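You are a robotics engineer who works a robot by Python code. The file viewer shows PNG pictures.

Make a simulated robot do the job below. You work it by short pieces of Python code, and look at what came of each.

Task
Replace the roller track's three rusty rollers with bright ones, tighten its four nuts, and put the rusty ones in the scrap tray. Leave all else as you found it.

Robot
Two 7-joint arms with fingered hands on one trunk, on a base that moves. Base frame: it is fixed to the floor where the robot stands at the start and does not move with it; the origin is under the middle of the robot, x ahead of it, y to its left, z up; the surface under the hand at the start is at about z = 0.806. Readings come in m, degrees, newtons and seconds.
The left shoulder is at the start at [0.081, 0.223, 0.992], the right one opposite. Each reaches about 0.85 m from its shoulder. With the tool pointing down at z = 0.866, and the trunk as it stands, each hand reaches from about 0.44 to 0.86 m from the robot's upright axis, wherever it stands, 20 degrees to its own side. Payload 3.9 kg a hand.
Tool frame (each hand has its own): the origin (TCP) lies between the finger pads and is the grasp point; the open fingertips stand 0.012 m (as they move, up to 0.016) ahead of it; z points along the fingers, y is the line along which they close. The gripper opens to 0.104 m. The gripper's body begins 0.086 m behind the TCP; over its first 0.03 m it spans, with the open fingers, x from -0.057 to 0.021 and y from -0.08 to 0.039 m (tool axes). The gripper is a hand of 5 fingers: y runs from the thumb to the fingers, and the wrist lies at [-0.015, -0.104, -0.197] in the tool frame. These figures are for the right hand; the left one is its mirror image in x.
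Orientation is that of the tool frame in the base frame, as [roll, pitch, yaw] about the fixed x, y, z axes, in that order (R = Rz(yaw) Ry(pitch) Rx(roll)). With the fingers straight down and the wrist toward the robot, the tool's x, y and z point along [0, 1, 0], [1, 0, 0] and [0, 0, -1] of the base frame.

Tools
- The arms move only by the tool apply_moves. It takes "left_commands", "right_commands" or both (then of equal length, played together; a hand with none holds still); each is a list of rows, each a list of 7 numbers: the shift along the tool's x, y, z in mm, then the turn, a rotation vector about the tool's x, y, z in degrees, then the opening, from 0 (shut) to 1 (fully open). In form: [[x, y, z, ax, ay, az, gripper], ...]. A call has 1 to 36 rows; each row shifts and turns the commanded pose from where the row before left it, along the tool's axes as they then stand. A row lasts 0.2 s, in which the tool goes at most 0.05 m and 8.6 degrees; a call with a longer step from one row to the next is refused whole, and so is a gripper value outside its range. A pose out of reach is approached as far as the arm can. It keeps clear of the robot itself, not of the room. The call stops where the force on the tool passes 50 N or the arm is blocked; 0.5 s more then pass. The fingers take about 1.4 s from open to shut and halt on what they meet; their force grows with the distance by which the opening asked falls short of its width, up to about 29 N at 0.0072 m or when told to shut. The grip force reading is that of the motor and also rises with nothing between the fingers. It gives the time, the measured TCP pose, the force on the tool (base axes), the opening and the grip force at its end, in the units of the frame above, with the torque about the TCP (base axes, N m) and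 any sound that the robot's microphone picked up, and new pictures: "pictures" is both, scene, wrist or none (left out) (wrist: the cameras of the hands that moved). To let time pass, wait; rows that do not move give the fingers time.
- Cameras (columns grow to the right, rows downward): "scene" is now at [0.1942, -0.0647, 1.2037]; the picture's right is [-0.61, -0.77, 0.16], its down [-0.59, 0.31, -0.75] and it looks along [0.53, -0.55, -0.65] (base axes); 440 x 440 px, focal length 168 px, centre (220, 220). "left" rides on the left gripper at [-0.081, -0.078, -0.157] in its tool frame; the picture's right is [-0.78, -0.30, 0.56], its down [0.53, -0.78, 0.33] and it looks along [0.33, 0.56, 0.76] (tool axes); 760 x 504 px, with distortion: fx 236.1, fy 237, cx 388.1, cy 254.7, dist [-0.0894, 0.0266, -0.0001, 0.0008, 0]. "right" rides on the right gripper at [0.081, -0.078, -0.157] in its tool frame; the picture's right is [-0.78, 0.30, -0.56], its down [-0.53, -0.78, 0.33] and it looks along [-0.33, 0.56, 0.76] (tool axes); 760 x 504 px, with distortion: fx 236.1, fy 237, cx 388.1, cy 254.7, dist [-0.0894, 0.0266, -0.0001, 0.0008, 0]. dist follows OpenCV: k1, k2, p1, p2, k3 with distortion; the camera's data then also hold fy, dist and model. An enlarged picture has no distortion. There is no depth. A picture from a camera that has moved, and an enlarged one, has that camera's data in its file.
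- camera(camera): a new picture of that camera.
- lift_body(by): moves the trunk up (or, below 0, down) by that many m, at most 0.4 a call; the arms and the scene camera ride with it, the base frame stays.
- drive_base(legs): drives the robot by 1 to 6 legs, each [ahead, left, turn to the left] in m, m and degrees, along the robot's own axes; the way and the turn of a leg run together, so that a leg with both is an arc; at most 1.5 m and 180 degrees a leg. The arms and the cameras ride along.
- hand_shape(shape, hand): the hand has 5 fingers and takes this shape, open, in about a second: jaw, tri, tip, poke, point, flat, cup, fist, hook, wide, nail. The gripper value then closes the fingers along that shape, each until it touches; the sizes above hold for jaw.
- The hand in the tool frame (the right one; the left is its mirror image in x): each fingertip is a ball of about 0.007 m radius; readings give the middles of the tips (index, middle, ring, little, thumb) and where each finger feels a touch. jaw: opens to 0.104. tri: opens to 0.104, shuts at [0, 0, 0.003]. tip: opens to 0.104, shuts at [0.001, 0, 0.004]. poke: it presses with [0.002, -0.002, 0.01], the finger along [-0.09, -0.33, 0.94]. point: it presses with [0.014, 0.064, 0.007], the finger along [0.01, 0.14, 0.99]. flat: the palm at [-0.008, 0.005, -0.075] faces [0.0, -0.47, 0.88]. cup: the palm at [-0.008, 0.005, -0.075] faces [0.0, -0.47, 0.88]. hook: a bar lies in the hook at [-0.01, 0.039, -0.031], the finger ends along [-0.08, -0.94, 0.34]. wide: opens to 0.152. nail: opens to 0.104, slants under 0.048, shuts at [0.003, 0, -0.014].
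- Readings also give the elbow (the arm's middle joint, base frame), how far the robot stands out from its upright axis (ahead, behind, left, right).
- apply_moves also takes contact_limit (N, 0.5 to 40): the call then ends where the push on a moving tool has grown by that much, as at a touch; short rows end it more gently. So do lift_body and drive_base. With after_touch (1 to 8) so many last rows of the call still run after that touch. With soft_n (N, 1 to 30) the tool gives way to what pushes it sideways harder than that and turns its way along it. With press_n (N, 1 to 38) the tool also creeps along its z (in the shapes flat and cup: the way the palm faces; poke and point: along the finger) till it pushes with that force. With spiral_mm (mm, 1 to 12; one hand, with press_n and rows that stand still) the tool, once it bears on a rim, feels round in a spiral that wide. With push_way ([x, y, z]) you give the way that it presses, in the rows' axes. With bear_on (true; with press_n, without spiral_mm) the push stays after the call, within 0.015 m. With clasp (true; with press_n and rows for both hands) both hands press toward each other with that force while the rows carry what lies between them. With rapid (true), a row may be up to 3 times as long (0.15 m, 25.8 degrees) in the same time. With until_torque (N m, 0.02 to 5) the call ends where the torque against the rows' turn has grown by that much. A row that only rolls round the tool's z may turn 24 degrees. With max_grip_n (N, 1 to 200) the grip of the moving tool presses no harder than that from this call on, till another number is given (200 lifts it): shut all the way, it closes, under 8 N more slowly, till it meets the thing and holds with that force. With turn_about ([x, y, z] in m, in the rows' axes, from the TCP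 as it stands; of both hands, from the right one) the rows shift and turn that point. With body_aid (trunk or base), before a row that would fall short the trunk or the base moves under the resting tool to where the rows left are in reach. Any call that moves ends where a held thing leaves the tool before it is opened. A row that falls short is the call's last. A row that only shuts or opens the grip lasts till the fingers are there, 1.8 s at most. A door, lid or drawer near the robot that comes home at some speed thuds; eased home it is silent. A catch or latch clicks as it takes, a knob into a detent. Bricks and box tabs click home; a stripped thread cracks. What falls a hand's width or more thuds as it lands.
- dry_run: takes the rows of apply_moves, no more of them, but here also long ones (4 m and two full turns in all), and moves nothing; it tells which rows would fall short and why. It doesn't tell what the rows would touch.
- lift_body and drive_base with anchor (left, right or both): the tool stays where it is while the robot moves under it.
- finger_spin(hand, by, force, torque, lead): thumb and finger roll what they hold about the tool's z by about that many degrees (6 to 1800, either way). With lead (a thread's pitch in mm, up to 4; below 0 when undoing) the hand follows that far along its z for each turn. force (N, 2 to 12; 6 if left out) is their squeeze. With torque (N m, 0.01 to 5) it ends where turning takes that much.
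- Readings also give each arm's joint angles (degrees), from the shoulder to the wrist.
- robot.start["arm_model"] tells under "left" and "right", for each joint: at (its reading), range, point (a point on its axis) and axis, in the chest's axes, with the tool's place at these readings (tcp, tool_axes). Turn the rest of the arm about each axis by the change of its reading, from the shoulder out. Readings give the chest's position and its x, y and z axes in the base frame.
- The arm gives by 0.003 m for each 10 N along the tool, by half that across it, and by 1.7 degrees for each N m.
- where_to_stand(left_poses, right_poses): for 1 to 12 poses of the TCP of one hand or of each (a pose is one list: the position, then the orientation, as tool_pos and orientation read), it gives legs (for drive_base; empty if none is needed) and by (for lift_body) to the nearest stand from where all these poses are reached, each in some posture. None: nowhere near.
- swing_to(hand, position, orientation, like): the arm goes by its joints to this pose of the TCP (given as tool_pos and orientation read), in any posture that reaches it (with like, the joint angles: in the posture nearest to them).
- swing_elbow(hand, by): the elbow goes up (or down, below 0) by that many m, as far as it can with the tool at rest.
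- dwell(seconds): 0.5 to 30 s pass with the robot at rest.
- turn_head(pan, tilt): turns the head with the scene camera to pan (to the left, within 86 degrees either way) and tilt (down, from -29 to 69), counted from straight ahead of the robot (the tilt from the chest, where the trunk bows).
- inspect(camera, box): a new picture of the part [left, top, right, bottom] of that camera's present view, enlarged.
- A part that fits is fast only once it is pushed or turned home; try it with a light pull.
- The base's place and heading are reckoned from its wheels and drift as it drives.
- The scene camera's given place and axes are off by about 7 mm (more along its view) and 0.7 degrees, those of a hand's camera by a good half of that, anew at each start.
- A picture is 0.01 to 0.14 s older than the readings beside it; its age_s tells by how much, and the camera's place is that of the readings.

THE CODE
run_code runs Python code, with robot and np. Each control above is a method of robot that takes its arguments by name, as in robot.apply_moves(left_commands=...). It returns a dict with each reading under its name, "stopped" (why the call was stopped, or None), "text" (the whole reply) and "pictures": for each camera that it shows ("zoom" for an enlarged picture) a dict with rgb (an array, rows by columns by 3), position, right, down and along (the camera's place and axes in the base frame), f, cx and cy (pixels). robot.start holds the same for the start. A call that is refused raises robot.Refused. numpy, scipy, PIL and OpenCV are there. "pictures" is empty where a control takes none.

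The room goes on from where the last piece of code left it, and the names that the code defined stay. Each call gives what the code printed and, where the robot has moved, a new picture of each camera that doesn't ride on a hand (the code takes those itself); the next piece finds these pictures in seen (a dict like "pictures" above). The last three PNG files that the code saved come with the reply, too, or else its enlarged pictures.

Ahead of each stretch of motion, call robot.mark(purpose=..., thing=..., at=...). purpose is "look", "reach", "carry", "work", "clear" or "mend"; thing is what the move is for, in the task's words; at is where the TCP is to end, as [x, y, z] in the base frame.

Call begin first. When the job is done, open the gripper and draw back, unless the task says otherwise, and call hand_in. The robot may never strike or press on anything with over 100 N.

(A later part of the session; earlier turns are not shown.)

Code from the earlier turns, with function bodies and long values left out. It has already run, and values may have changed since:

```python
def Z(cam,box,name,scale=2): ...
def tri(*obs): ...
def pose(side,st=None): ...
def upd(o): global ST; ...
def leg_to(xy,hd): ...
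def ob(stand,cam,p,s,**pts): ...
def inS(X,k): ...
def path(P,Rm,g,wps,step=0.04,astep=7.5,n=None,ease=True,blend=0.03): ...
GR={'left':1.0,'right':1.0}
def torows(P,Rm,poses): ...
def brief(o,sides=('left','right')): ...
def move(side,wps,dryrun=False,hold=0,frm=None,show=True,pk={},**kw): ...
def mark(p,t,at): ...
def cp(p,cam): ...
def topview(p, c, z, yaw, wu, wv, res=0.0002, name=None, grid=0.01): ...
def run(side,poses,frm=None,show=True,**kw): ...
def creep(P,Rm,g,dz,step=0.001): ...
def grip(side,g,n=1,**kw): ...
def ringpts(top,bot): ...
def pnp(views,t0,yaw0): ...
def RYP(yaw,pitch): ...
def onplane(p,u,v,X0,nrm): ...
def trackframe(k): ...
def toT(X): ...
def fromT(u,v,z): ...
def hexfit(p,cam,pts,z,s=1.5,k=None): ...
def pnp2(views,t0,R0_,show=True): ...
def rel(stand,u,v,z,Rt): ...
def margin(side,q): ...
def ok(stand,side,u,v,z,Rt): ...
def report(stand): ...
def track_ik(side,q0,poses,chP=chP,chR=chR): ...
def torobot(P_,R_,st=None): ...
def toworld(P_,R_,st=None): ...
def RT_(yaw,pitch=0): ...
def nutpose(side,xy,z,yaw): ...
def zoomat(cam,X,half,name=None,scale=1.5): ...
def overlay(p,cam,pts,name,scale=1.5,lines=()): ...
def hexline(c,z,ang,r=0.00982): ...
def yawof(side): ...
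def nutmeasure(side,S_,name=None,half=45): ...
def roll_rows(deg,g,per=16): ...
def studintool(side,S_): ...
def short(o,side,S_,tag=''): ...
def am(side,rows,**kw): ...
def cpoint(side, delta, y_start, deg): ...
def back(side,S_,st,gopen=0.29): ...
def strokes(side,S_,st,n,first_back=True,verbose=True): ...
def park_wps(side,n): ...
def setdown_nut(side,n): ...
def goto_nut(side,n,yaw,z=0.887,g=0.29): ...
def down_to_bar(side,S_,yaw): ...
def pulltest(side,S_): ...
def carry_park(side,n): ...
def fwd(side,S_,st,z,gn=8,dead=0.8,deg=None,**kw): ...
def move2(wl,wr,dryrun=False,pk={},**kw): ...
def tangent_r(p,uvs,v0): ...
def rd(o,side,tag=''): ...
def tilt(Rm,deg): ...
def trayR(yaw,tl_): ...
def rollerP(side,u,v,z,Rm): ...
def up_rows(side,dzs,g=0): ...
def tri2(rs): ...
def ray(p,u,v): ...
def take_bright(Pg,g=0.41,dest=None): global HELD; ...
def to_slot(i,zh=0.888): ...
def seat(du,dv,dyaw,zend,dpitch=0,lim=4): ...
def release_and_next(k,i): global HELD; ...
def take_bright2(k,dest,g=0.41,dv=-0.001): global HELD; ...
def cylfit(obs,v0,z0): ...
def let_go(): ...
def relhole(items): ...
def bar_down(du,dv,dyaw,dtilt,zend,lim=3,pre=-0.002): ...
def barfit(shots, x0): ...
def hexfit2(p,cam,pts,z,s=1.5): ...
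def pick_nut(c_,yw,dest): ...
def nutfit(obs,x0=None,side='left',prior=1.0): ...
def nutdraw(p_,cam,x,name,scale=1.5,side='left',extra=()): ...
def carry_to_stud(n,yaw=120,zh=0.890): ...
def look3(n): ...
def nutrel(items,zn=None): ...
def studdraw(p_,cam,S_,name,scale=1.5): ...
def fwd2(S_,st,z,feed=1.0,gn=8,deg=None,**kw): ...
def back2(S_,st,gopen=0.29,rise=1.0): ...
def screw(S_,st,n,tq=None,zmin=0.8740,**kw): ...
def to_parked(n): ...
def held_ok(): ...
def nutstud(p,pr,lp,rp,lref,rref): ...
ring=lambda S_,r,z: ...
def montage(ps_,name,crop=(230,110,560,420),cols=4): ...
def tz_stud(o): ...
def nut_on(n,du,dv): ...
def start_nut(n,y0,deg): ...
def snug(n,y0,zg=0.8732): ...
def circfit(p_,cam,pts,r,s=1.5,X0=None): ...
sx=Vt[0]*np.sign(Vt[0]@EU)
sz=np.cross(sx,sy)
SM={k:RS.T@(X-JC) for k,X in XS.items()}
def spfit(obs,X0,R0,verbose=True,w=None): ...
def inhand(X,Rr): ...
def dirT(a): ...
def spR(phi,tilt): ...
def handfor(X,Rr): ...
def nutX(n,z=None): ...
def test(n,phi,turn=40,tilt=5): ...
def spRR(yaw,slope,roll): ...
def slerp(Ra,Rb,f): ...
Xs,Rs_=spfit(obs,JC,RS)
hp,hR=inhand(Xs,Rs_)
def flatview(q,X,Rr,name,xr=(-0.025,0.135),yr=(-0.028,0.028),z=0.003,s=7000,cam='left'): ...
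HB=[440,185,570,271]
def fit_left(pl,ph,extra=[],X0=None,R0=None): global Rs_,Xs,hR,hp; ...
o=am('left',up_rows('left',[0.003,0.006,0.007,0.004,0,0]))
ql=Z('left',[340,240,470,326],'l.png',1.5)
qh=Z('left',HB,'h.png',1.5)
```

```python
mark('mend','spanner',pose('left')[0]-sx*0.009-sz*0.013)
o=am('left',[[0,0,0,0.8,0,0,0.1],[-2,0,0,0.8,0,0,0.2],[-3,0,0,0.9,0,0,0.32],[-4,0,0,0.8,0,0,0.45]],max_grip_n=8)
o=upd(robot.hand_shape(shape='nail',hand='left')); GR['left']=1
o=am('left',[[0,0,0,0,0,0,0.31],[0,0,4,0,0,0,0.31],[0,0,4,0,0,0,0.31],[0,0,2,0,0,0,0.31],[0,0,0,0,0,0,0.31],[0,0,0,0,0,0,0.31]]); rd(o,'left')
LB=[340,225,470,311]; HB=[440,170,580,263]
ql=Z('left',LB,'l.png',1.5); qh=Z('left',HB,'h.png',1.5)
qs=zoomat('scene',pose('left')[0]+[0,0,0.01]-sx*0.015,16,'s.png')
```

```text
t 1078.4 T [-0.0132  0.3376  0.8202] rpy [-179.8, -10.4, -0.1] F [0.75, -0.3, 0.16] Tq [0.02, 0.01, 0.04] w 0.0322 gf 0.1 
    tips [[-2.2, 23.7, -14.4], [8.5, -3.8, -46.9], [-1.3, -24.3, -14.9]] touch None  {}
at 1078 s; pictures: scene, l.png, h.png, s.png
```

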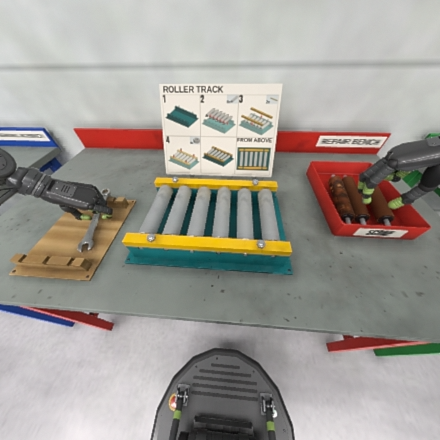

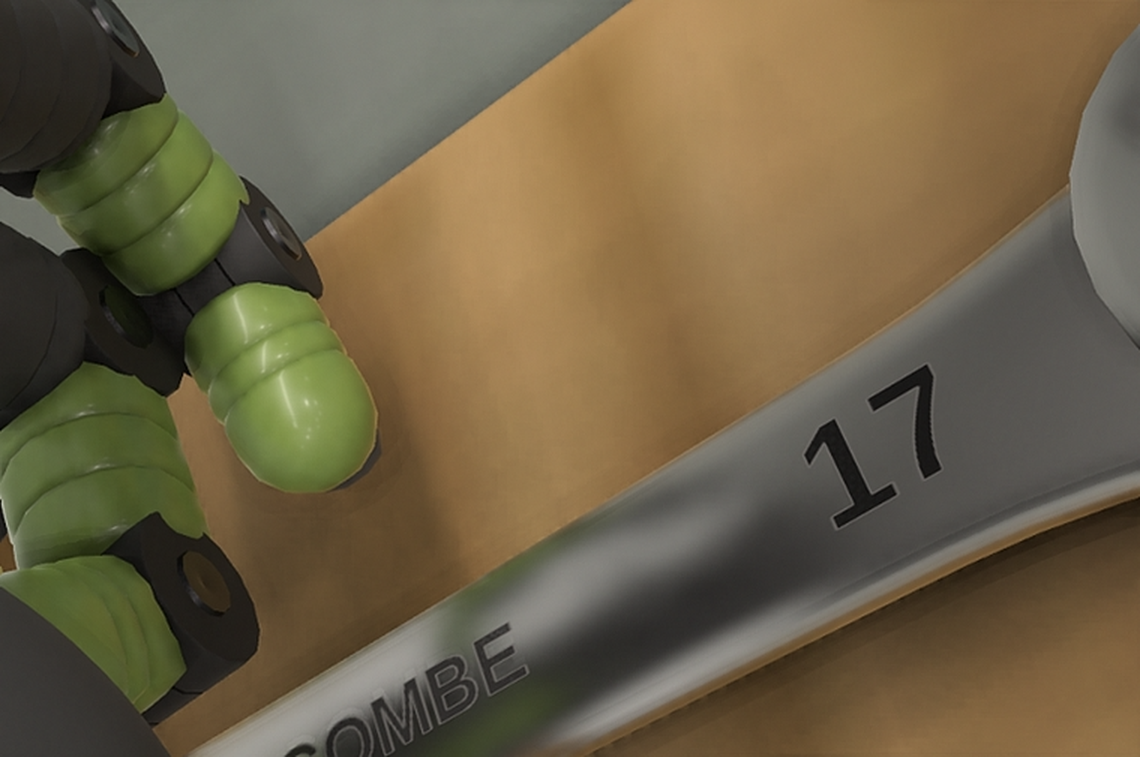

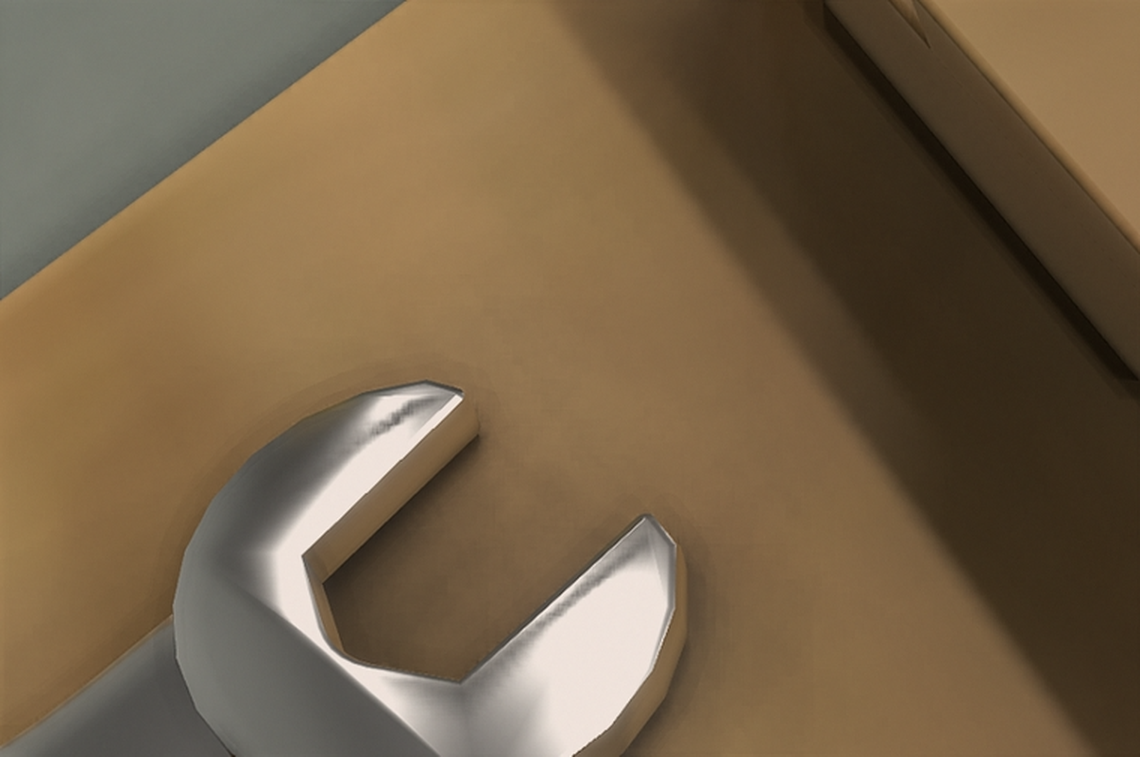

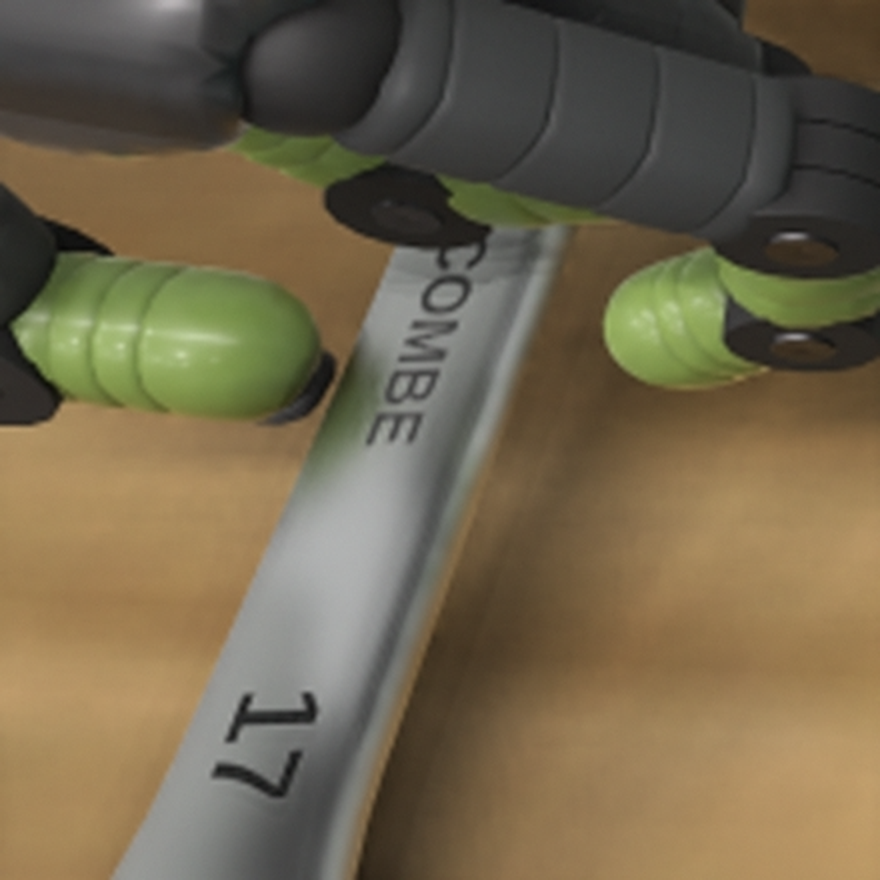

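```python
cs=cp(qs,'scene')
fit_left({'O':(340,738),'Etop':(511,622),'Ebot':(529,674),'1top':(828,423),'7cor':(930,364),'7bot':(932,474)},{'tipA':(465,393),'inA':(304,556),'inB':(462,683),'tipB':(643,515)},
  [(cs,2,'O',(440,291)),(cs,2,'Etop',(415,443)),(cs,2,'Ebot',(366,443)),(cs,2,'7cor',(286,799)),(cs,2,'7bot',(213,771))])
P,Rm=pose('left')
qt=Z('left',[345,290,425,343],'t.png',1.5)
qr=zoomat('right',P+[0,0,0.012],14,'r.png')
```

```text
res mm [ 0.25  0.51 -0.46 -0.13 -0.61 -0.11  0.   -0.06 -0.05 -0.07  0.01 -0.06 -0.14  0.16 -0.36 -0.04 -0.17 -0.2   0.35  0.25  0.31  0.21 -0.11  0.05
 -0.21  0.07 -0.15  0.49  0.05  0.15]
JC [-0.1028  0.3319  0.8109] in hand [-89.8148  -6.3451  -6.9682] roll -0.3 axis [ 1.     0.027 -0.013] shank mid at grip [ 0.0683 -6.383  -8.1525]
at 1078 s; pictures: t.png, r.png
```

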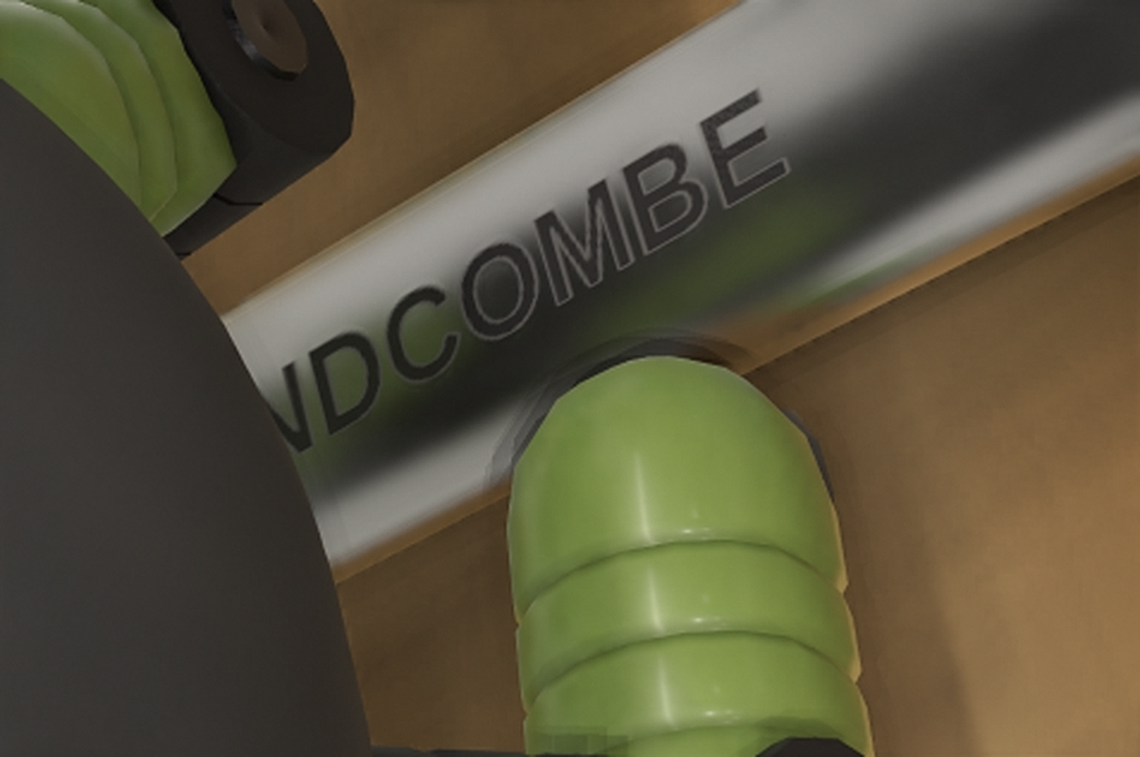

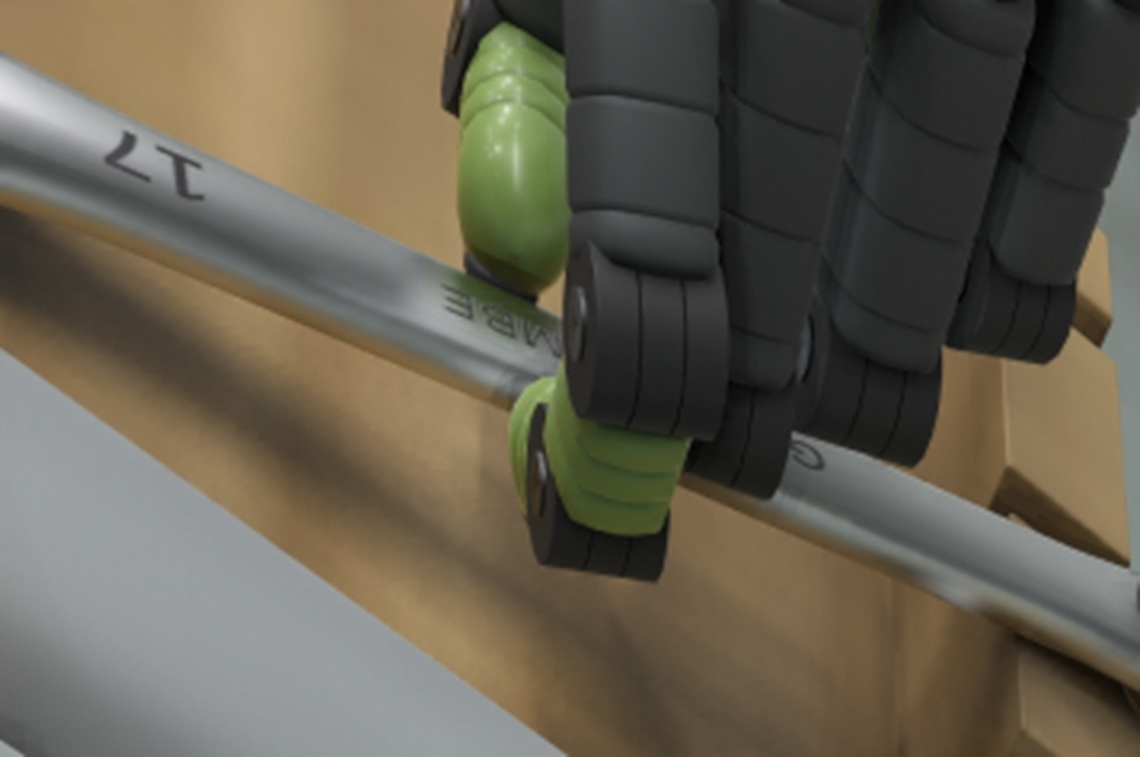

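```python
cr=cp(qr,'right')
for a,b in [((332,360),(536,297)),((301,413),(466,268))]:
    X,r=tri((cs,a[0]/2,a[1]/2),(cr,b[0]/1.5,b[1]/1.5)); print('nail',(Rm.T@(X-P)*1000).round(1),r)
for k,a,b in [('7cor',(286,799),(104,162)),('Etop',(415,443),(444,311)),('Ebot',(366,443),(444,283))]:
    X,r=tri((cs,a[0]/2,a[1]/2),(cr,b[0]/1.5,b[1]/1.5)); print(k,(Rm.T@(X-P)*1000).round(1),r,((hp+hR@SM[k])*1000).round(1))
```

```text
nail [  0.3 -17.4  -9.7] [1.3, 1.3]
nail [ -7.9 -17.6 -10.1] [0.2, 0.2]
7cor [-54.5  -3.2 -11.6] [0.6, 0.6] [-54.9  -4.  -10.3]
Etop [-12.8  -3.4 -11.3] [0.5, 0.5] [-12.8  -3.9 -10.5]
Ebot [-12.4  -8.5 -11.6] [0.6, 0.6] [-12.7  -9.  -10.8]
at 1078 s; pictures: none, as the robot has not moved
```

```python
mark('reach','spanner',P+Rm@np.array([0,-0.0049,0.0037]))
o=am('left',[[0,-2.5,1.8,0,0,0.7,0.27],[0,-2.4,1.9,0,0,0.8,0.27],[0,0,0,0,0,0,0.27],[0,0,0,0,0,0,0],[0,0,0,0,0,0,0],[0,0,0,0,0,0,0]],max_grip_n=7); rd(o,'left')
LB=[340,240,470,326]; HB=[450,180,590,273]
ql=Z('left',LB,'l.png',1.5); qh=Z('left',HB,'h.png',1.5)
qs=zoomat('scene',pose('left')[0]+[0,0,0.01]-sx*0.015,16,'s.png')
```

```text
t 1081.0 T [-0.0133  0.3444  0.8176] rpy [-179.9, -10.4, -1.3] F [0.02, 0.23, 0.8] Tq [-0.01, 0.01, -0.01] w 0.0113 gf 6.9 
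    tips [[-4.8, 12.2, -13.5], [8.8, -5.0, -56.0], [-3.3, -15.1, -15.2]] touch [[-0.0041, 0.0074, -0.0122], None, None, None, [-0.0029, -0.0102, -0.0134]]  {}
at 1081 s; pictures: scene, l.png, h.png, s.png
```

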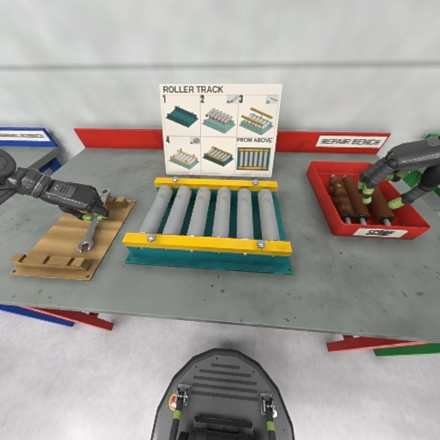

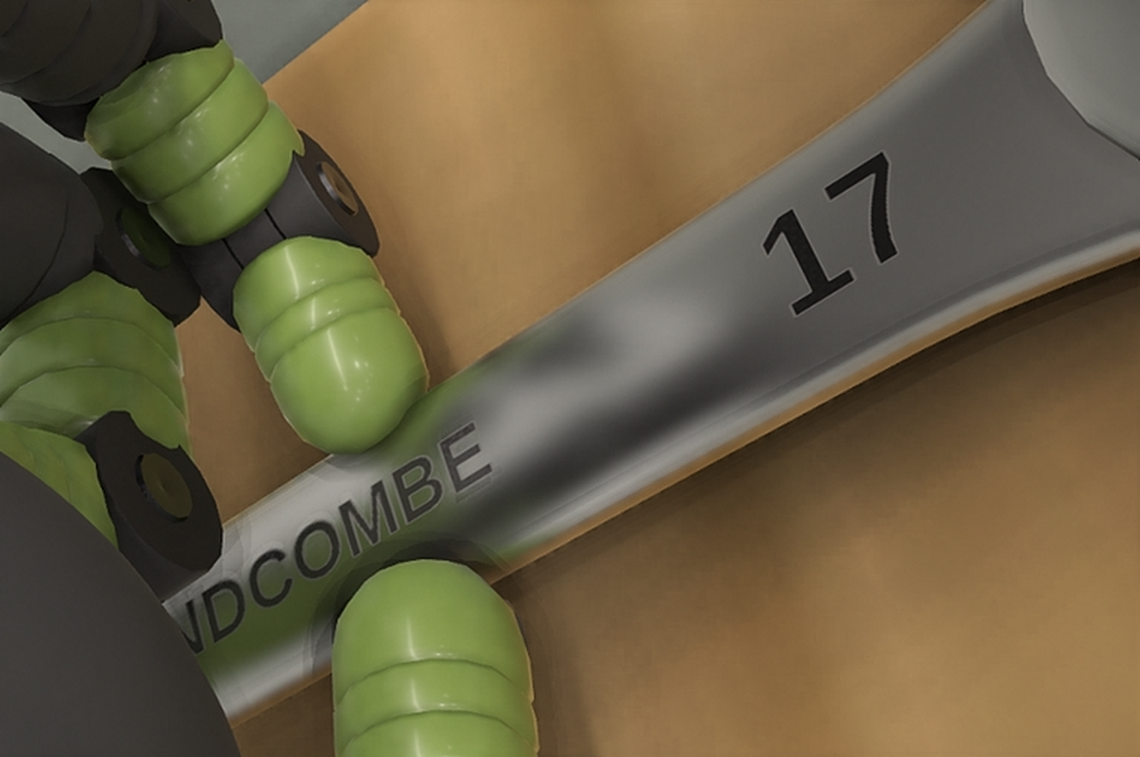

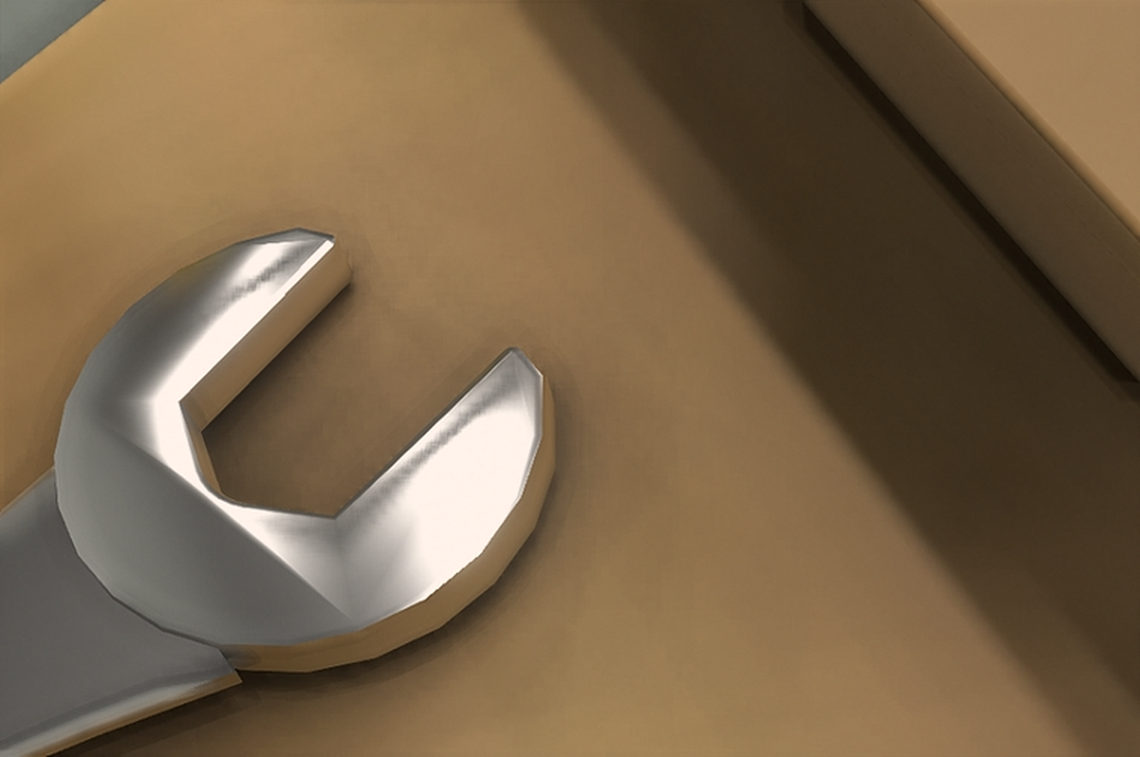

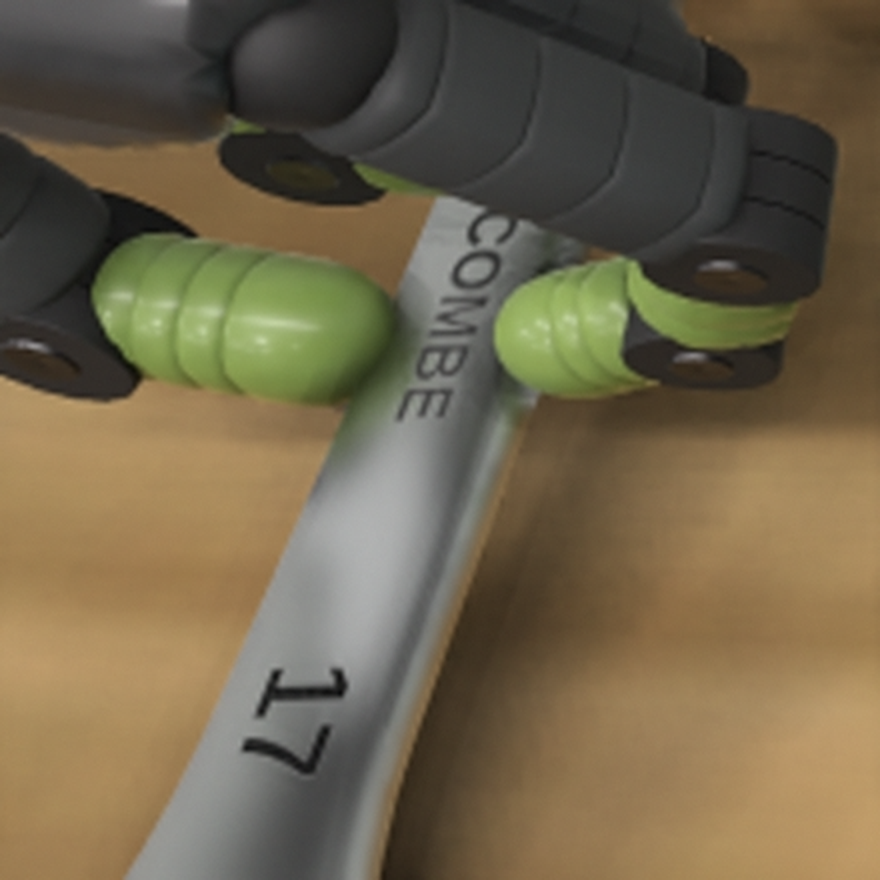

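```python
fit_left({'O':(317,549),'Etop':(474,422),'Ebot':(493,473),'1top':(787,213),'7cor':(886,152),'7bot':(888,260)},{'tipA':(335,237),'inA':(181,403),'inB':(336,517),'tipB':(510,348)})
mark('carry','spanner',handfor(nutX('NL')+dirT(127.8)*0.03,spR(127.8,3))[0])
o=am('left',up_rows('left',[3,6,7,4,0,0,0])); rd(o,'left')
ql=Z('left',LB,'l.png',1.5); qh=Z('left',HB,'h.png',1.5)
```

```text
res mm [ 0.03  0.03  0.11  0.01 -0.14 -0.07  0.06  0.1  -0.01  0.02  0.12 -0.07 -0.05  0.12 -0.32 -0.16 -0.15 -0.12  0.34  0.11]
JC [-0.1025  0.3329  0.8114] in hand [-89.5938   1.4121 -10.1702] roll -0.7 axis [1.    0.011 0.001] shank mid at grip [  0.0268  -0.1283 -10.1211]
 t 1082.5 T [-0.0136  0.3432  0.8359] rpy [-179.9, -10.4, -1.3] F [-0.18, -0.31, -1.31] Tq [0.02, 0.0, -0.01] w 0.0108 gf 6.9 
    tips [[-3.1, 11.8, -15.1], [9.1, -2.5, -57.8], [-3.8, -14.8, -14.3]] touch [[-0.0026, 0.0057, -0.0128], None, None, None, [-0.0013, -0.0106, -0.0072]]  {}
at 1083 s; pictures: scene, l.png, h.png
```

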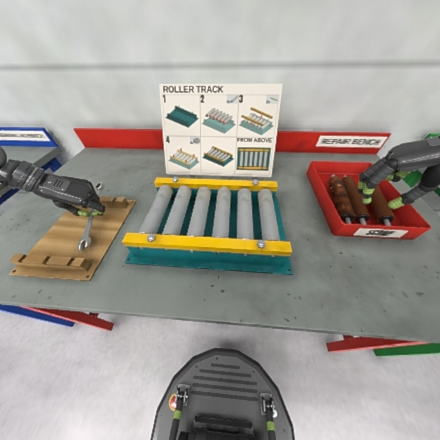

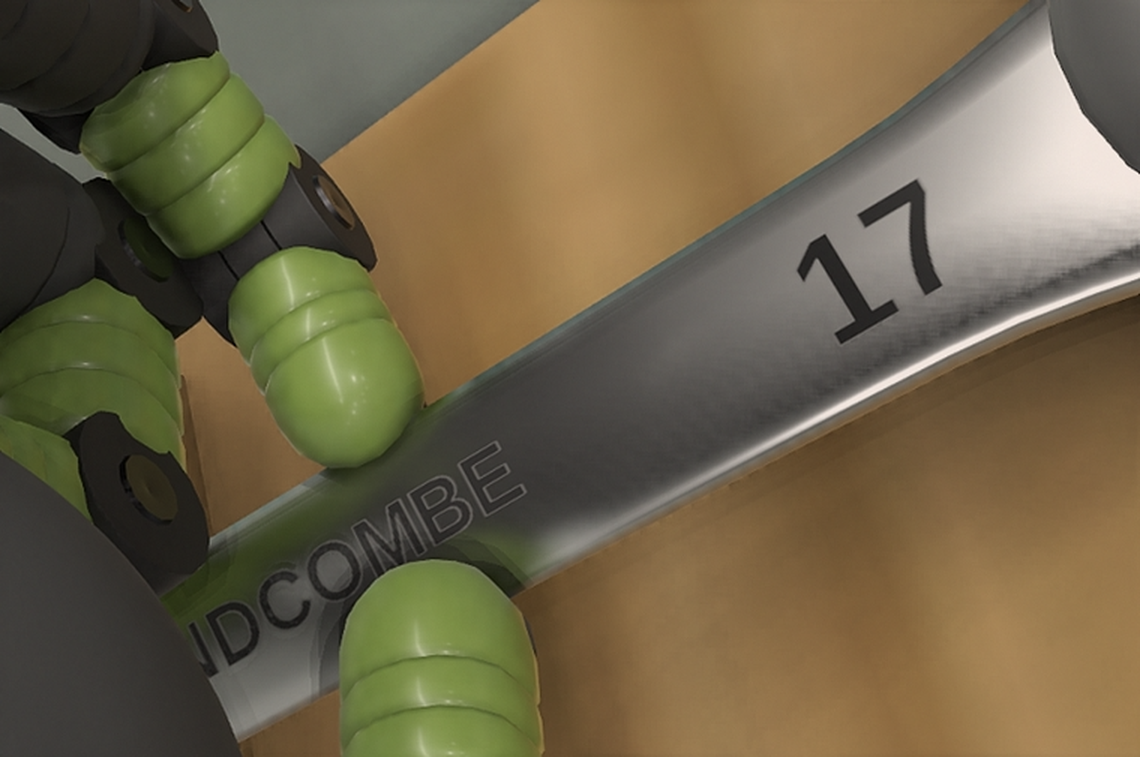

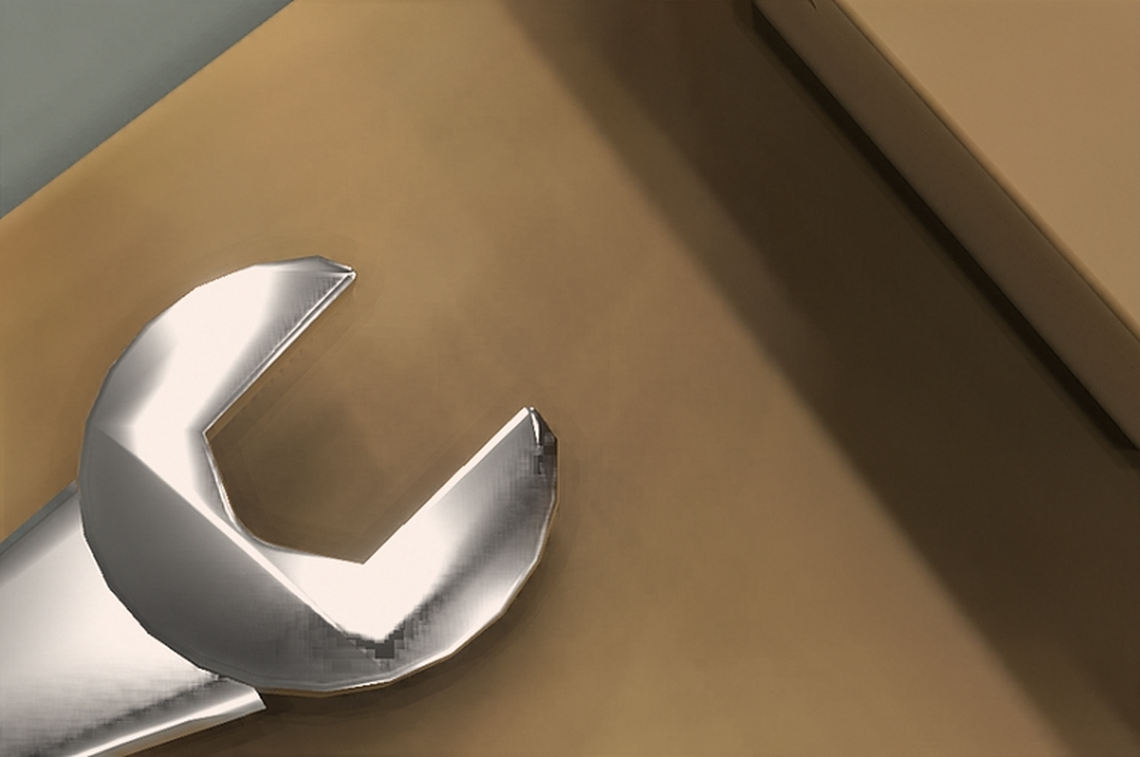

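```python
fit_left({'O':(335,571),'Etop':(497,441),'Ebot':(527,493),'1top':(818,239),'7cor':(918,179),'7bot':(933,292)},{'tipA':(356,274),'inA':(205,433),'inB':(364,563),'tipB':(529,407)})
P,Rm=pose('left')
qs=zoomat('scene',P+[0,0,0.01]-sx*0.005,10,'s.png')
qr=zoomat('right',P+[0,0,0.012],14,'r.png')
```

```text
res mm [ 0.1  -0.06  0.    0.   -0.29  0.06  0.17 -0.02  0.15  0.08  0.1  -0.08 -0.17 -0.12 -0.16 -0.01 -0.05  0.02  0.16  0.13]
JC [-0.1014  0.3317  0.8218] in hand [-89.5879   1.5138  -2.074 ] roll 19.4 axis [ 0.995 -0.014 -0.094] shank mid at grip [ 0.0458 -2.0863 -9.7247]
at 1083 s; pictures: s.png, r.png
```

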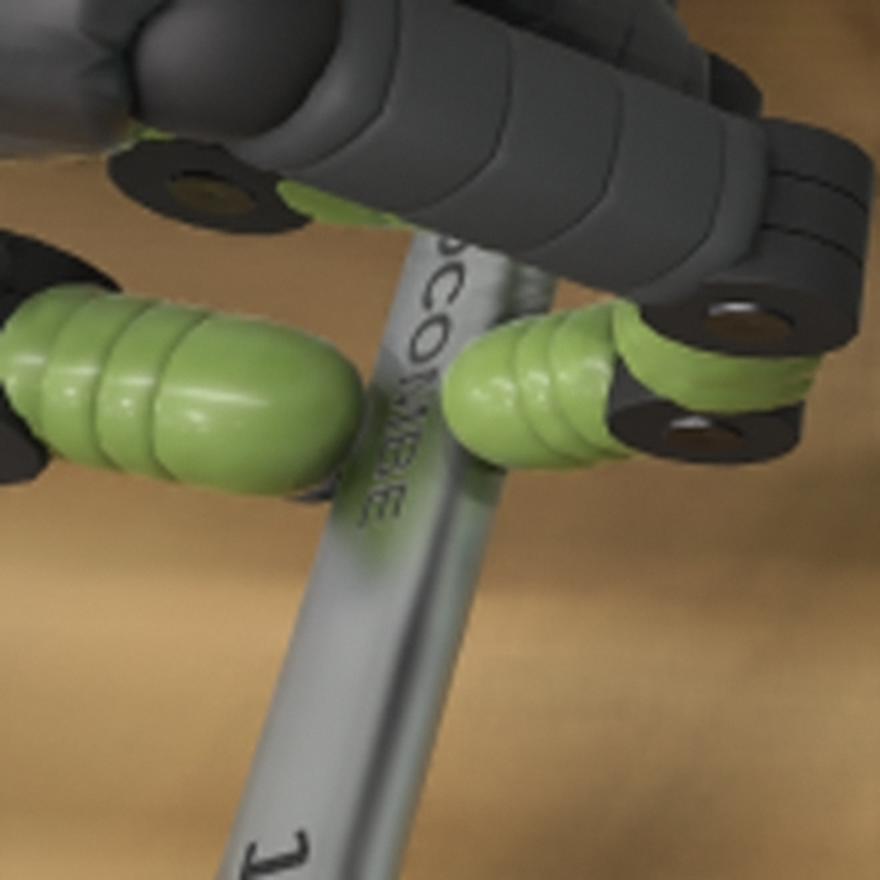

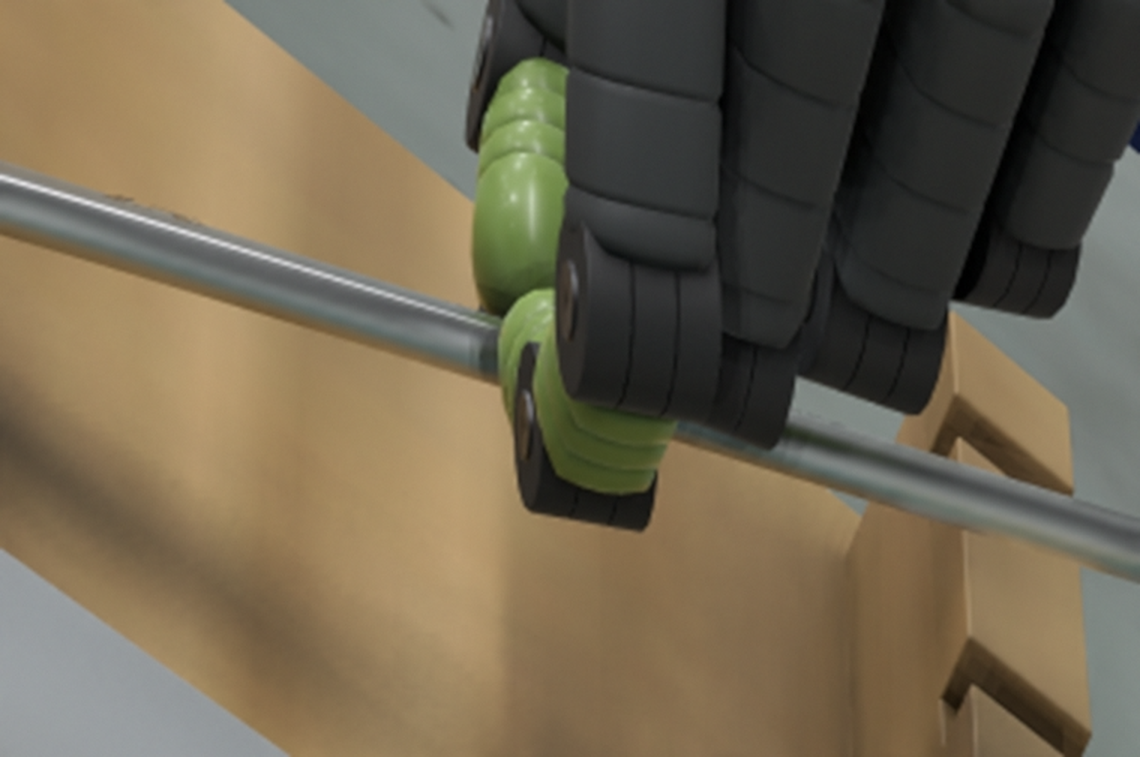

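```python
o=upd(robot.dwell(seconds=2.0)); rd(o,'left')
ql=Z('left',LB,'l.png',1.5); qh=Z('left',HB,'h.png',1.5)
```

```text
t 1084.5 T [-0.0136  0.3432  0.8358] rpy [-179.9, -10.4, -1.3] F [-0.03, -0.2, -1.48] Tq [-0.01, -0.06, -0.03] w 0.0098 gf 7.3 
    tips [[-2.7, 12.7, -13.5], [8.6, -2.7, -58.9], [-2.6, -13.9, -14.4]] touch [[-0.0035, 0.0082, -0.0124], None, None, None, [-0.001, -0.0101, -0.0063]]  {}
at 1085 s; pictures: scene, l.png, h.png
```

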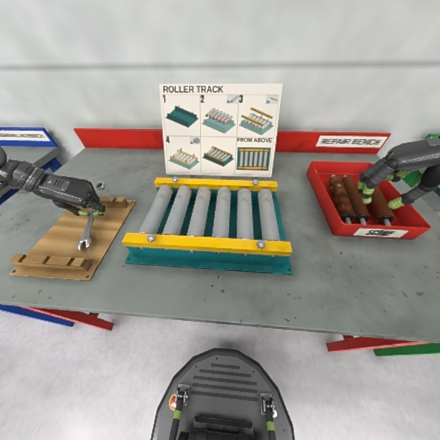

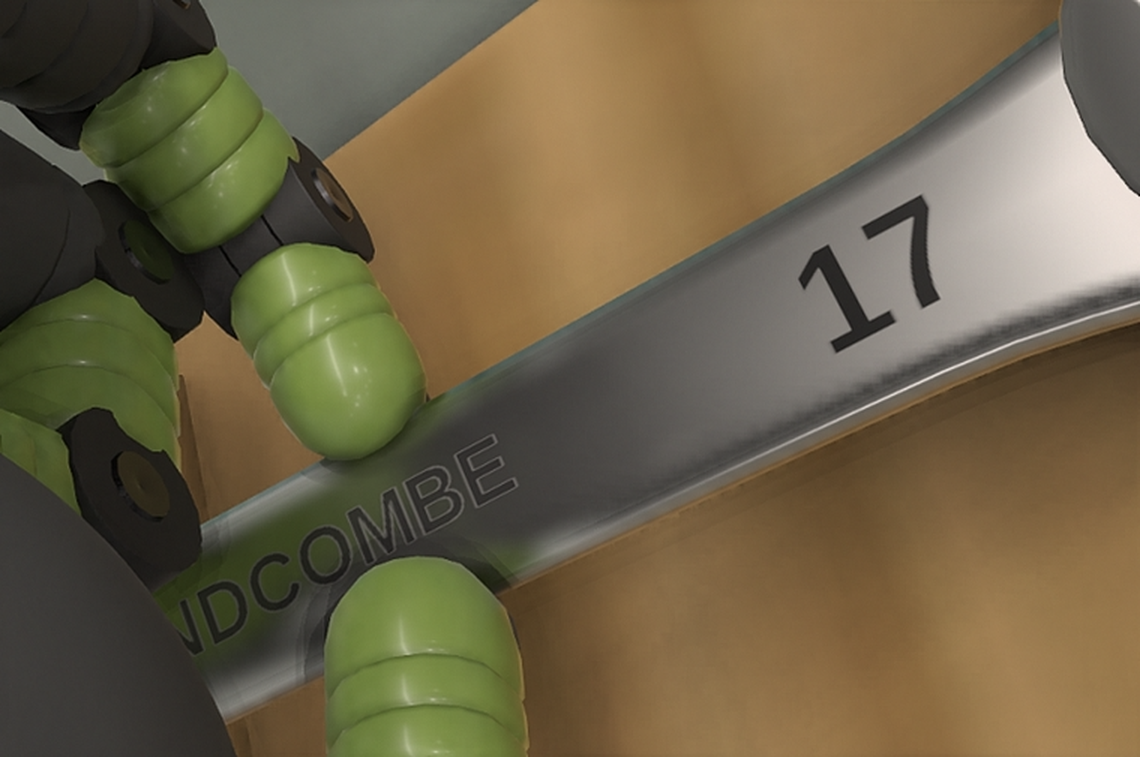

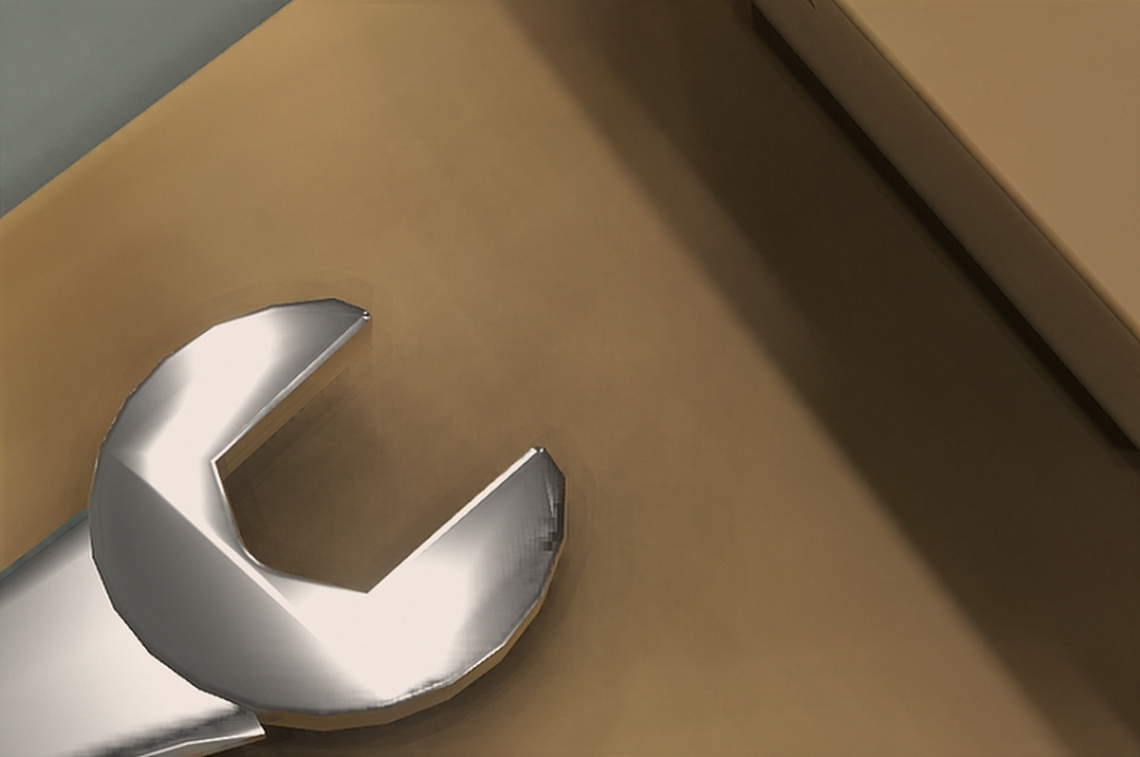

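```python
fit_left({'O':(322,554),'Etop':(494,433),'Ebot':(518,486),'1top':(820,250),'7cor':(924,195),'7bot':(932,305)},{'tipA':(371,315),'inA':(215,461),'inB':(368,592),'tipB':(537,448)})
pts=np.array([[0.003+0.0187*np.cos(a),0.0025+0.0187*np.sin(a),-0.00325] for a in np.radians(np.arange(0,360,10))]); print('lowest head',(Xs+pts@Rs_.T)[:,2].min())
qs=zoomat('scene',Xs,10,'s.png')
```

```text
res mm [ 0.22  0.01 -0.11  0.07 -0.32  0.05  0.27 -0.14  0.06 -0.02  0.   -0.13 -0.16 -0.07 -0.06  0.04 -0.09  0.08  0.17  0.08]
JC [-0.1001  0.3336  0.8183] in hand [-88.6894  -0.2107   1.5428] roll 11.8 axis [ 0.991  0.02  -0.13 ] shank mid at grip [ 0.1173 -0.8296 -9.5483]
lowest head 0.8089298139532519
at 1085 s; pictures: s.png
```

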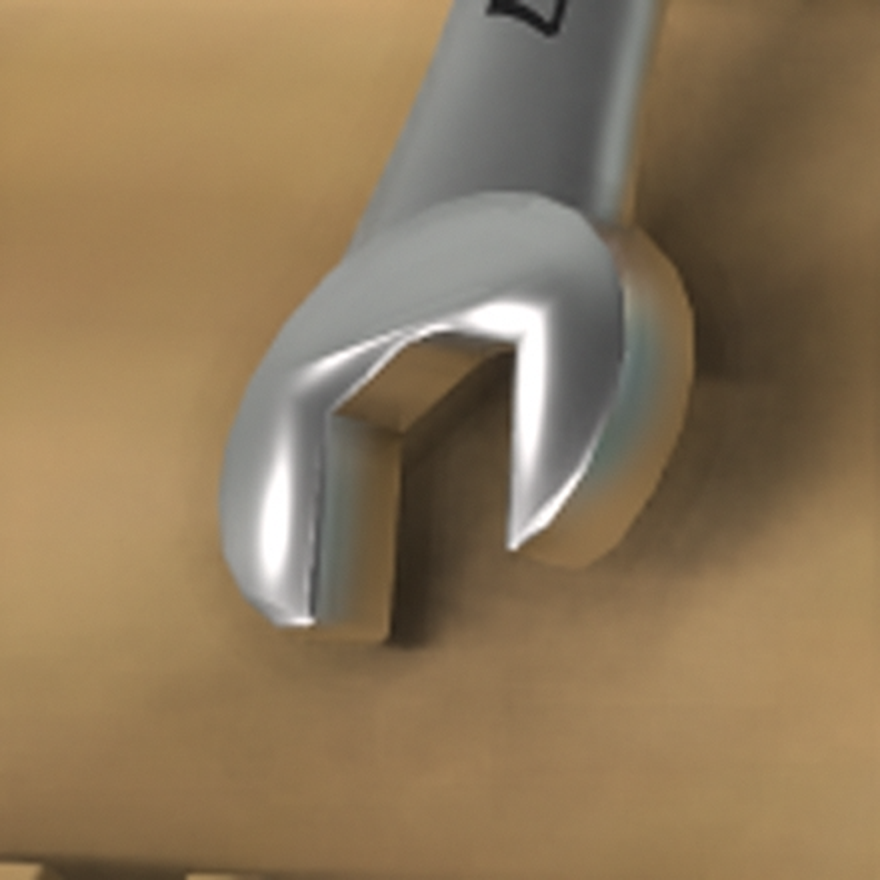

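```python
mark('mend','spanner',fromT(-0.031,0.341,0.8117))
o=am('left',up_rows('left',[-4,-7,-6,-3,0])+[[0,0,0,0,0,0,0.27],[-4,0,0.3,0,0,0,0.27],[-8,0,0.6,0,0,0,0.27],[-7,0,0.6,0,0,0,0.27],[0,0,0,0,0,0,0.27],[0,0,0,0,0,0,0.27]]); rd(o,'left')
LB=[345,235,475,321]; HB=[420,190,550,276]
ql=Z('left',LB,'l.png',1.5); qh=Z('left',HB,'h.png',1.5)
qs=zoomat('scene',pose('left')[0]+[0,0,0.005]-sx*0.035,20,'s.png')
```

```text
t 1087.6 T [-0.0329  0.3406  0.8114] rpy [-179.9, -10.4, -1.3] F [-0.03, -0.53, 0.08] Tq [0.0, 0.03, 0.01] w 0.0273 gf 0.1 
    tips [[-1.5, 20.8, -12.8], [9.7, -3.5, -47.1], [-1.8, -21.9, -14.6]] touch None  {}
at 1088 s; pictures: scene, l.png, h.png, s.png
```

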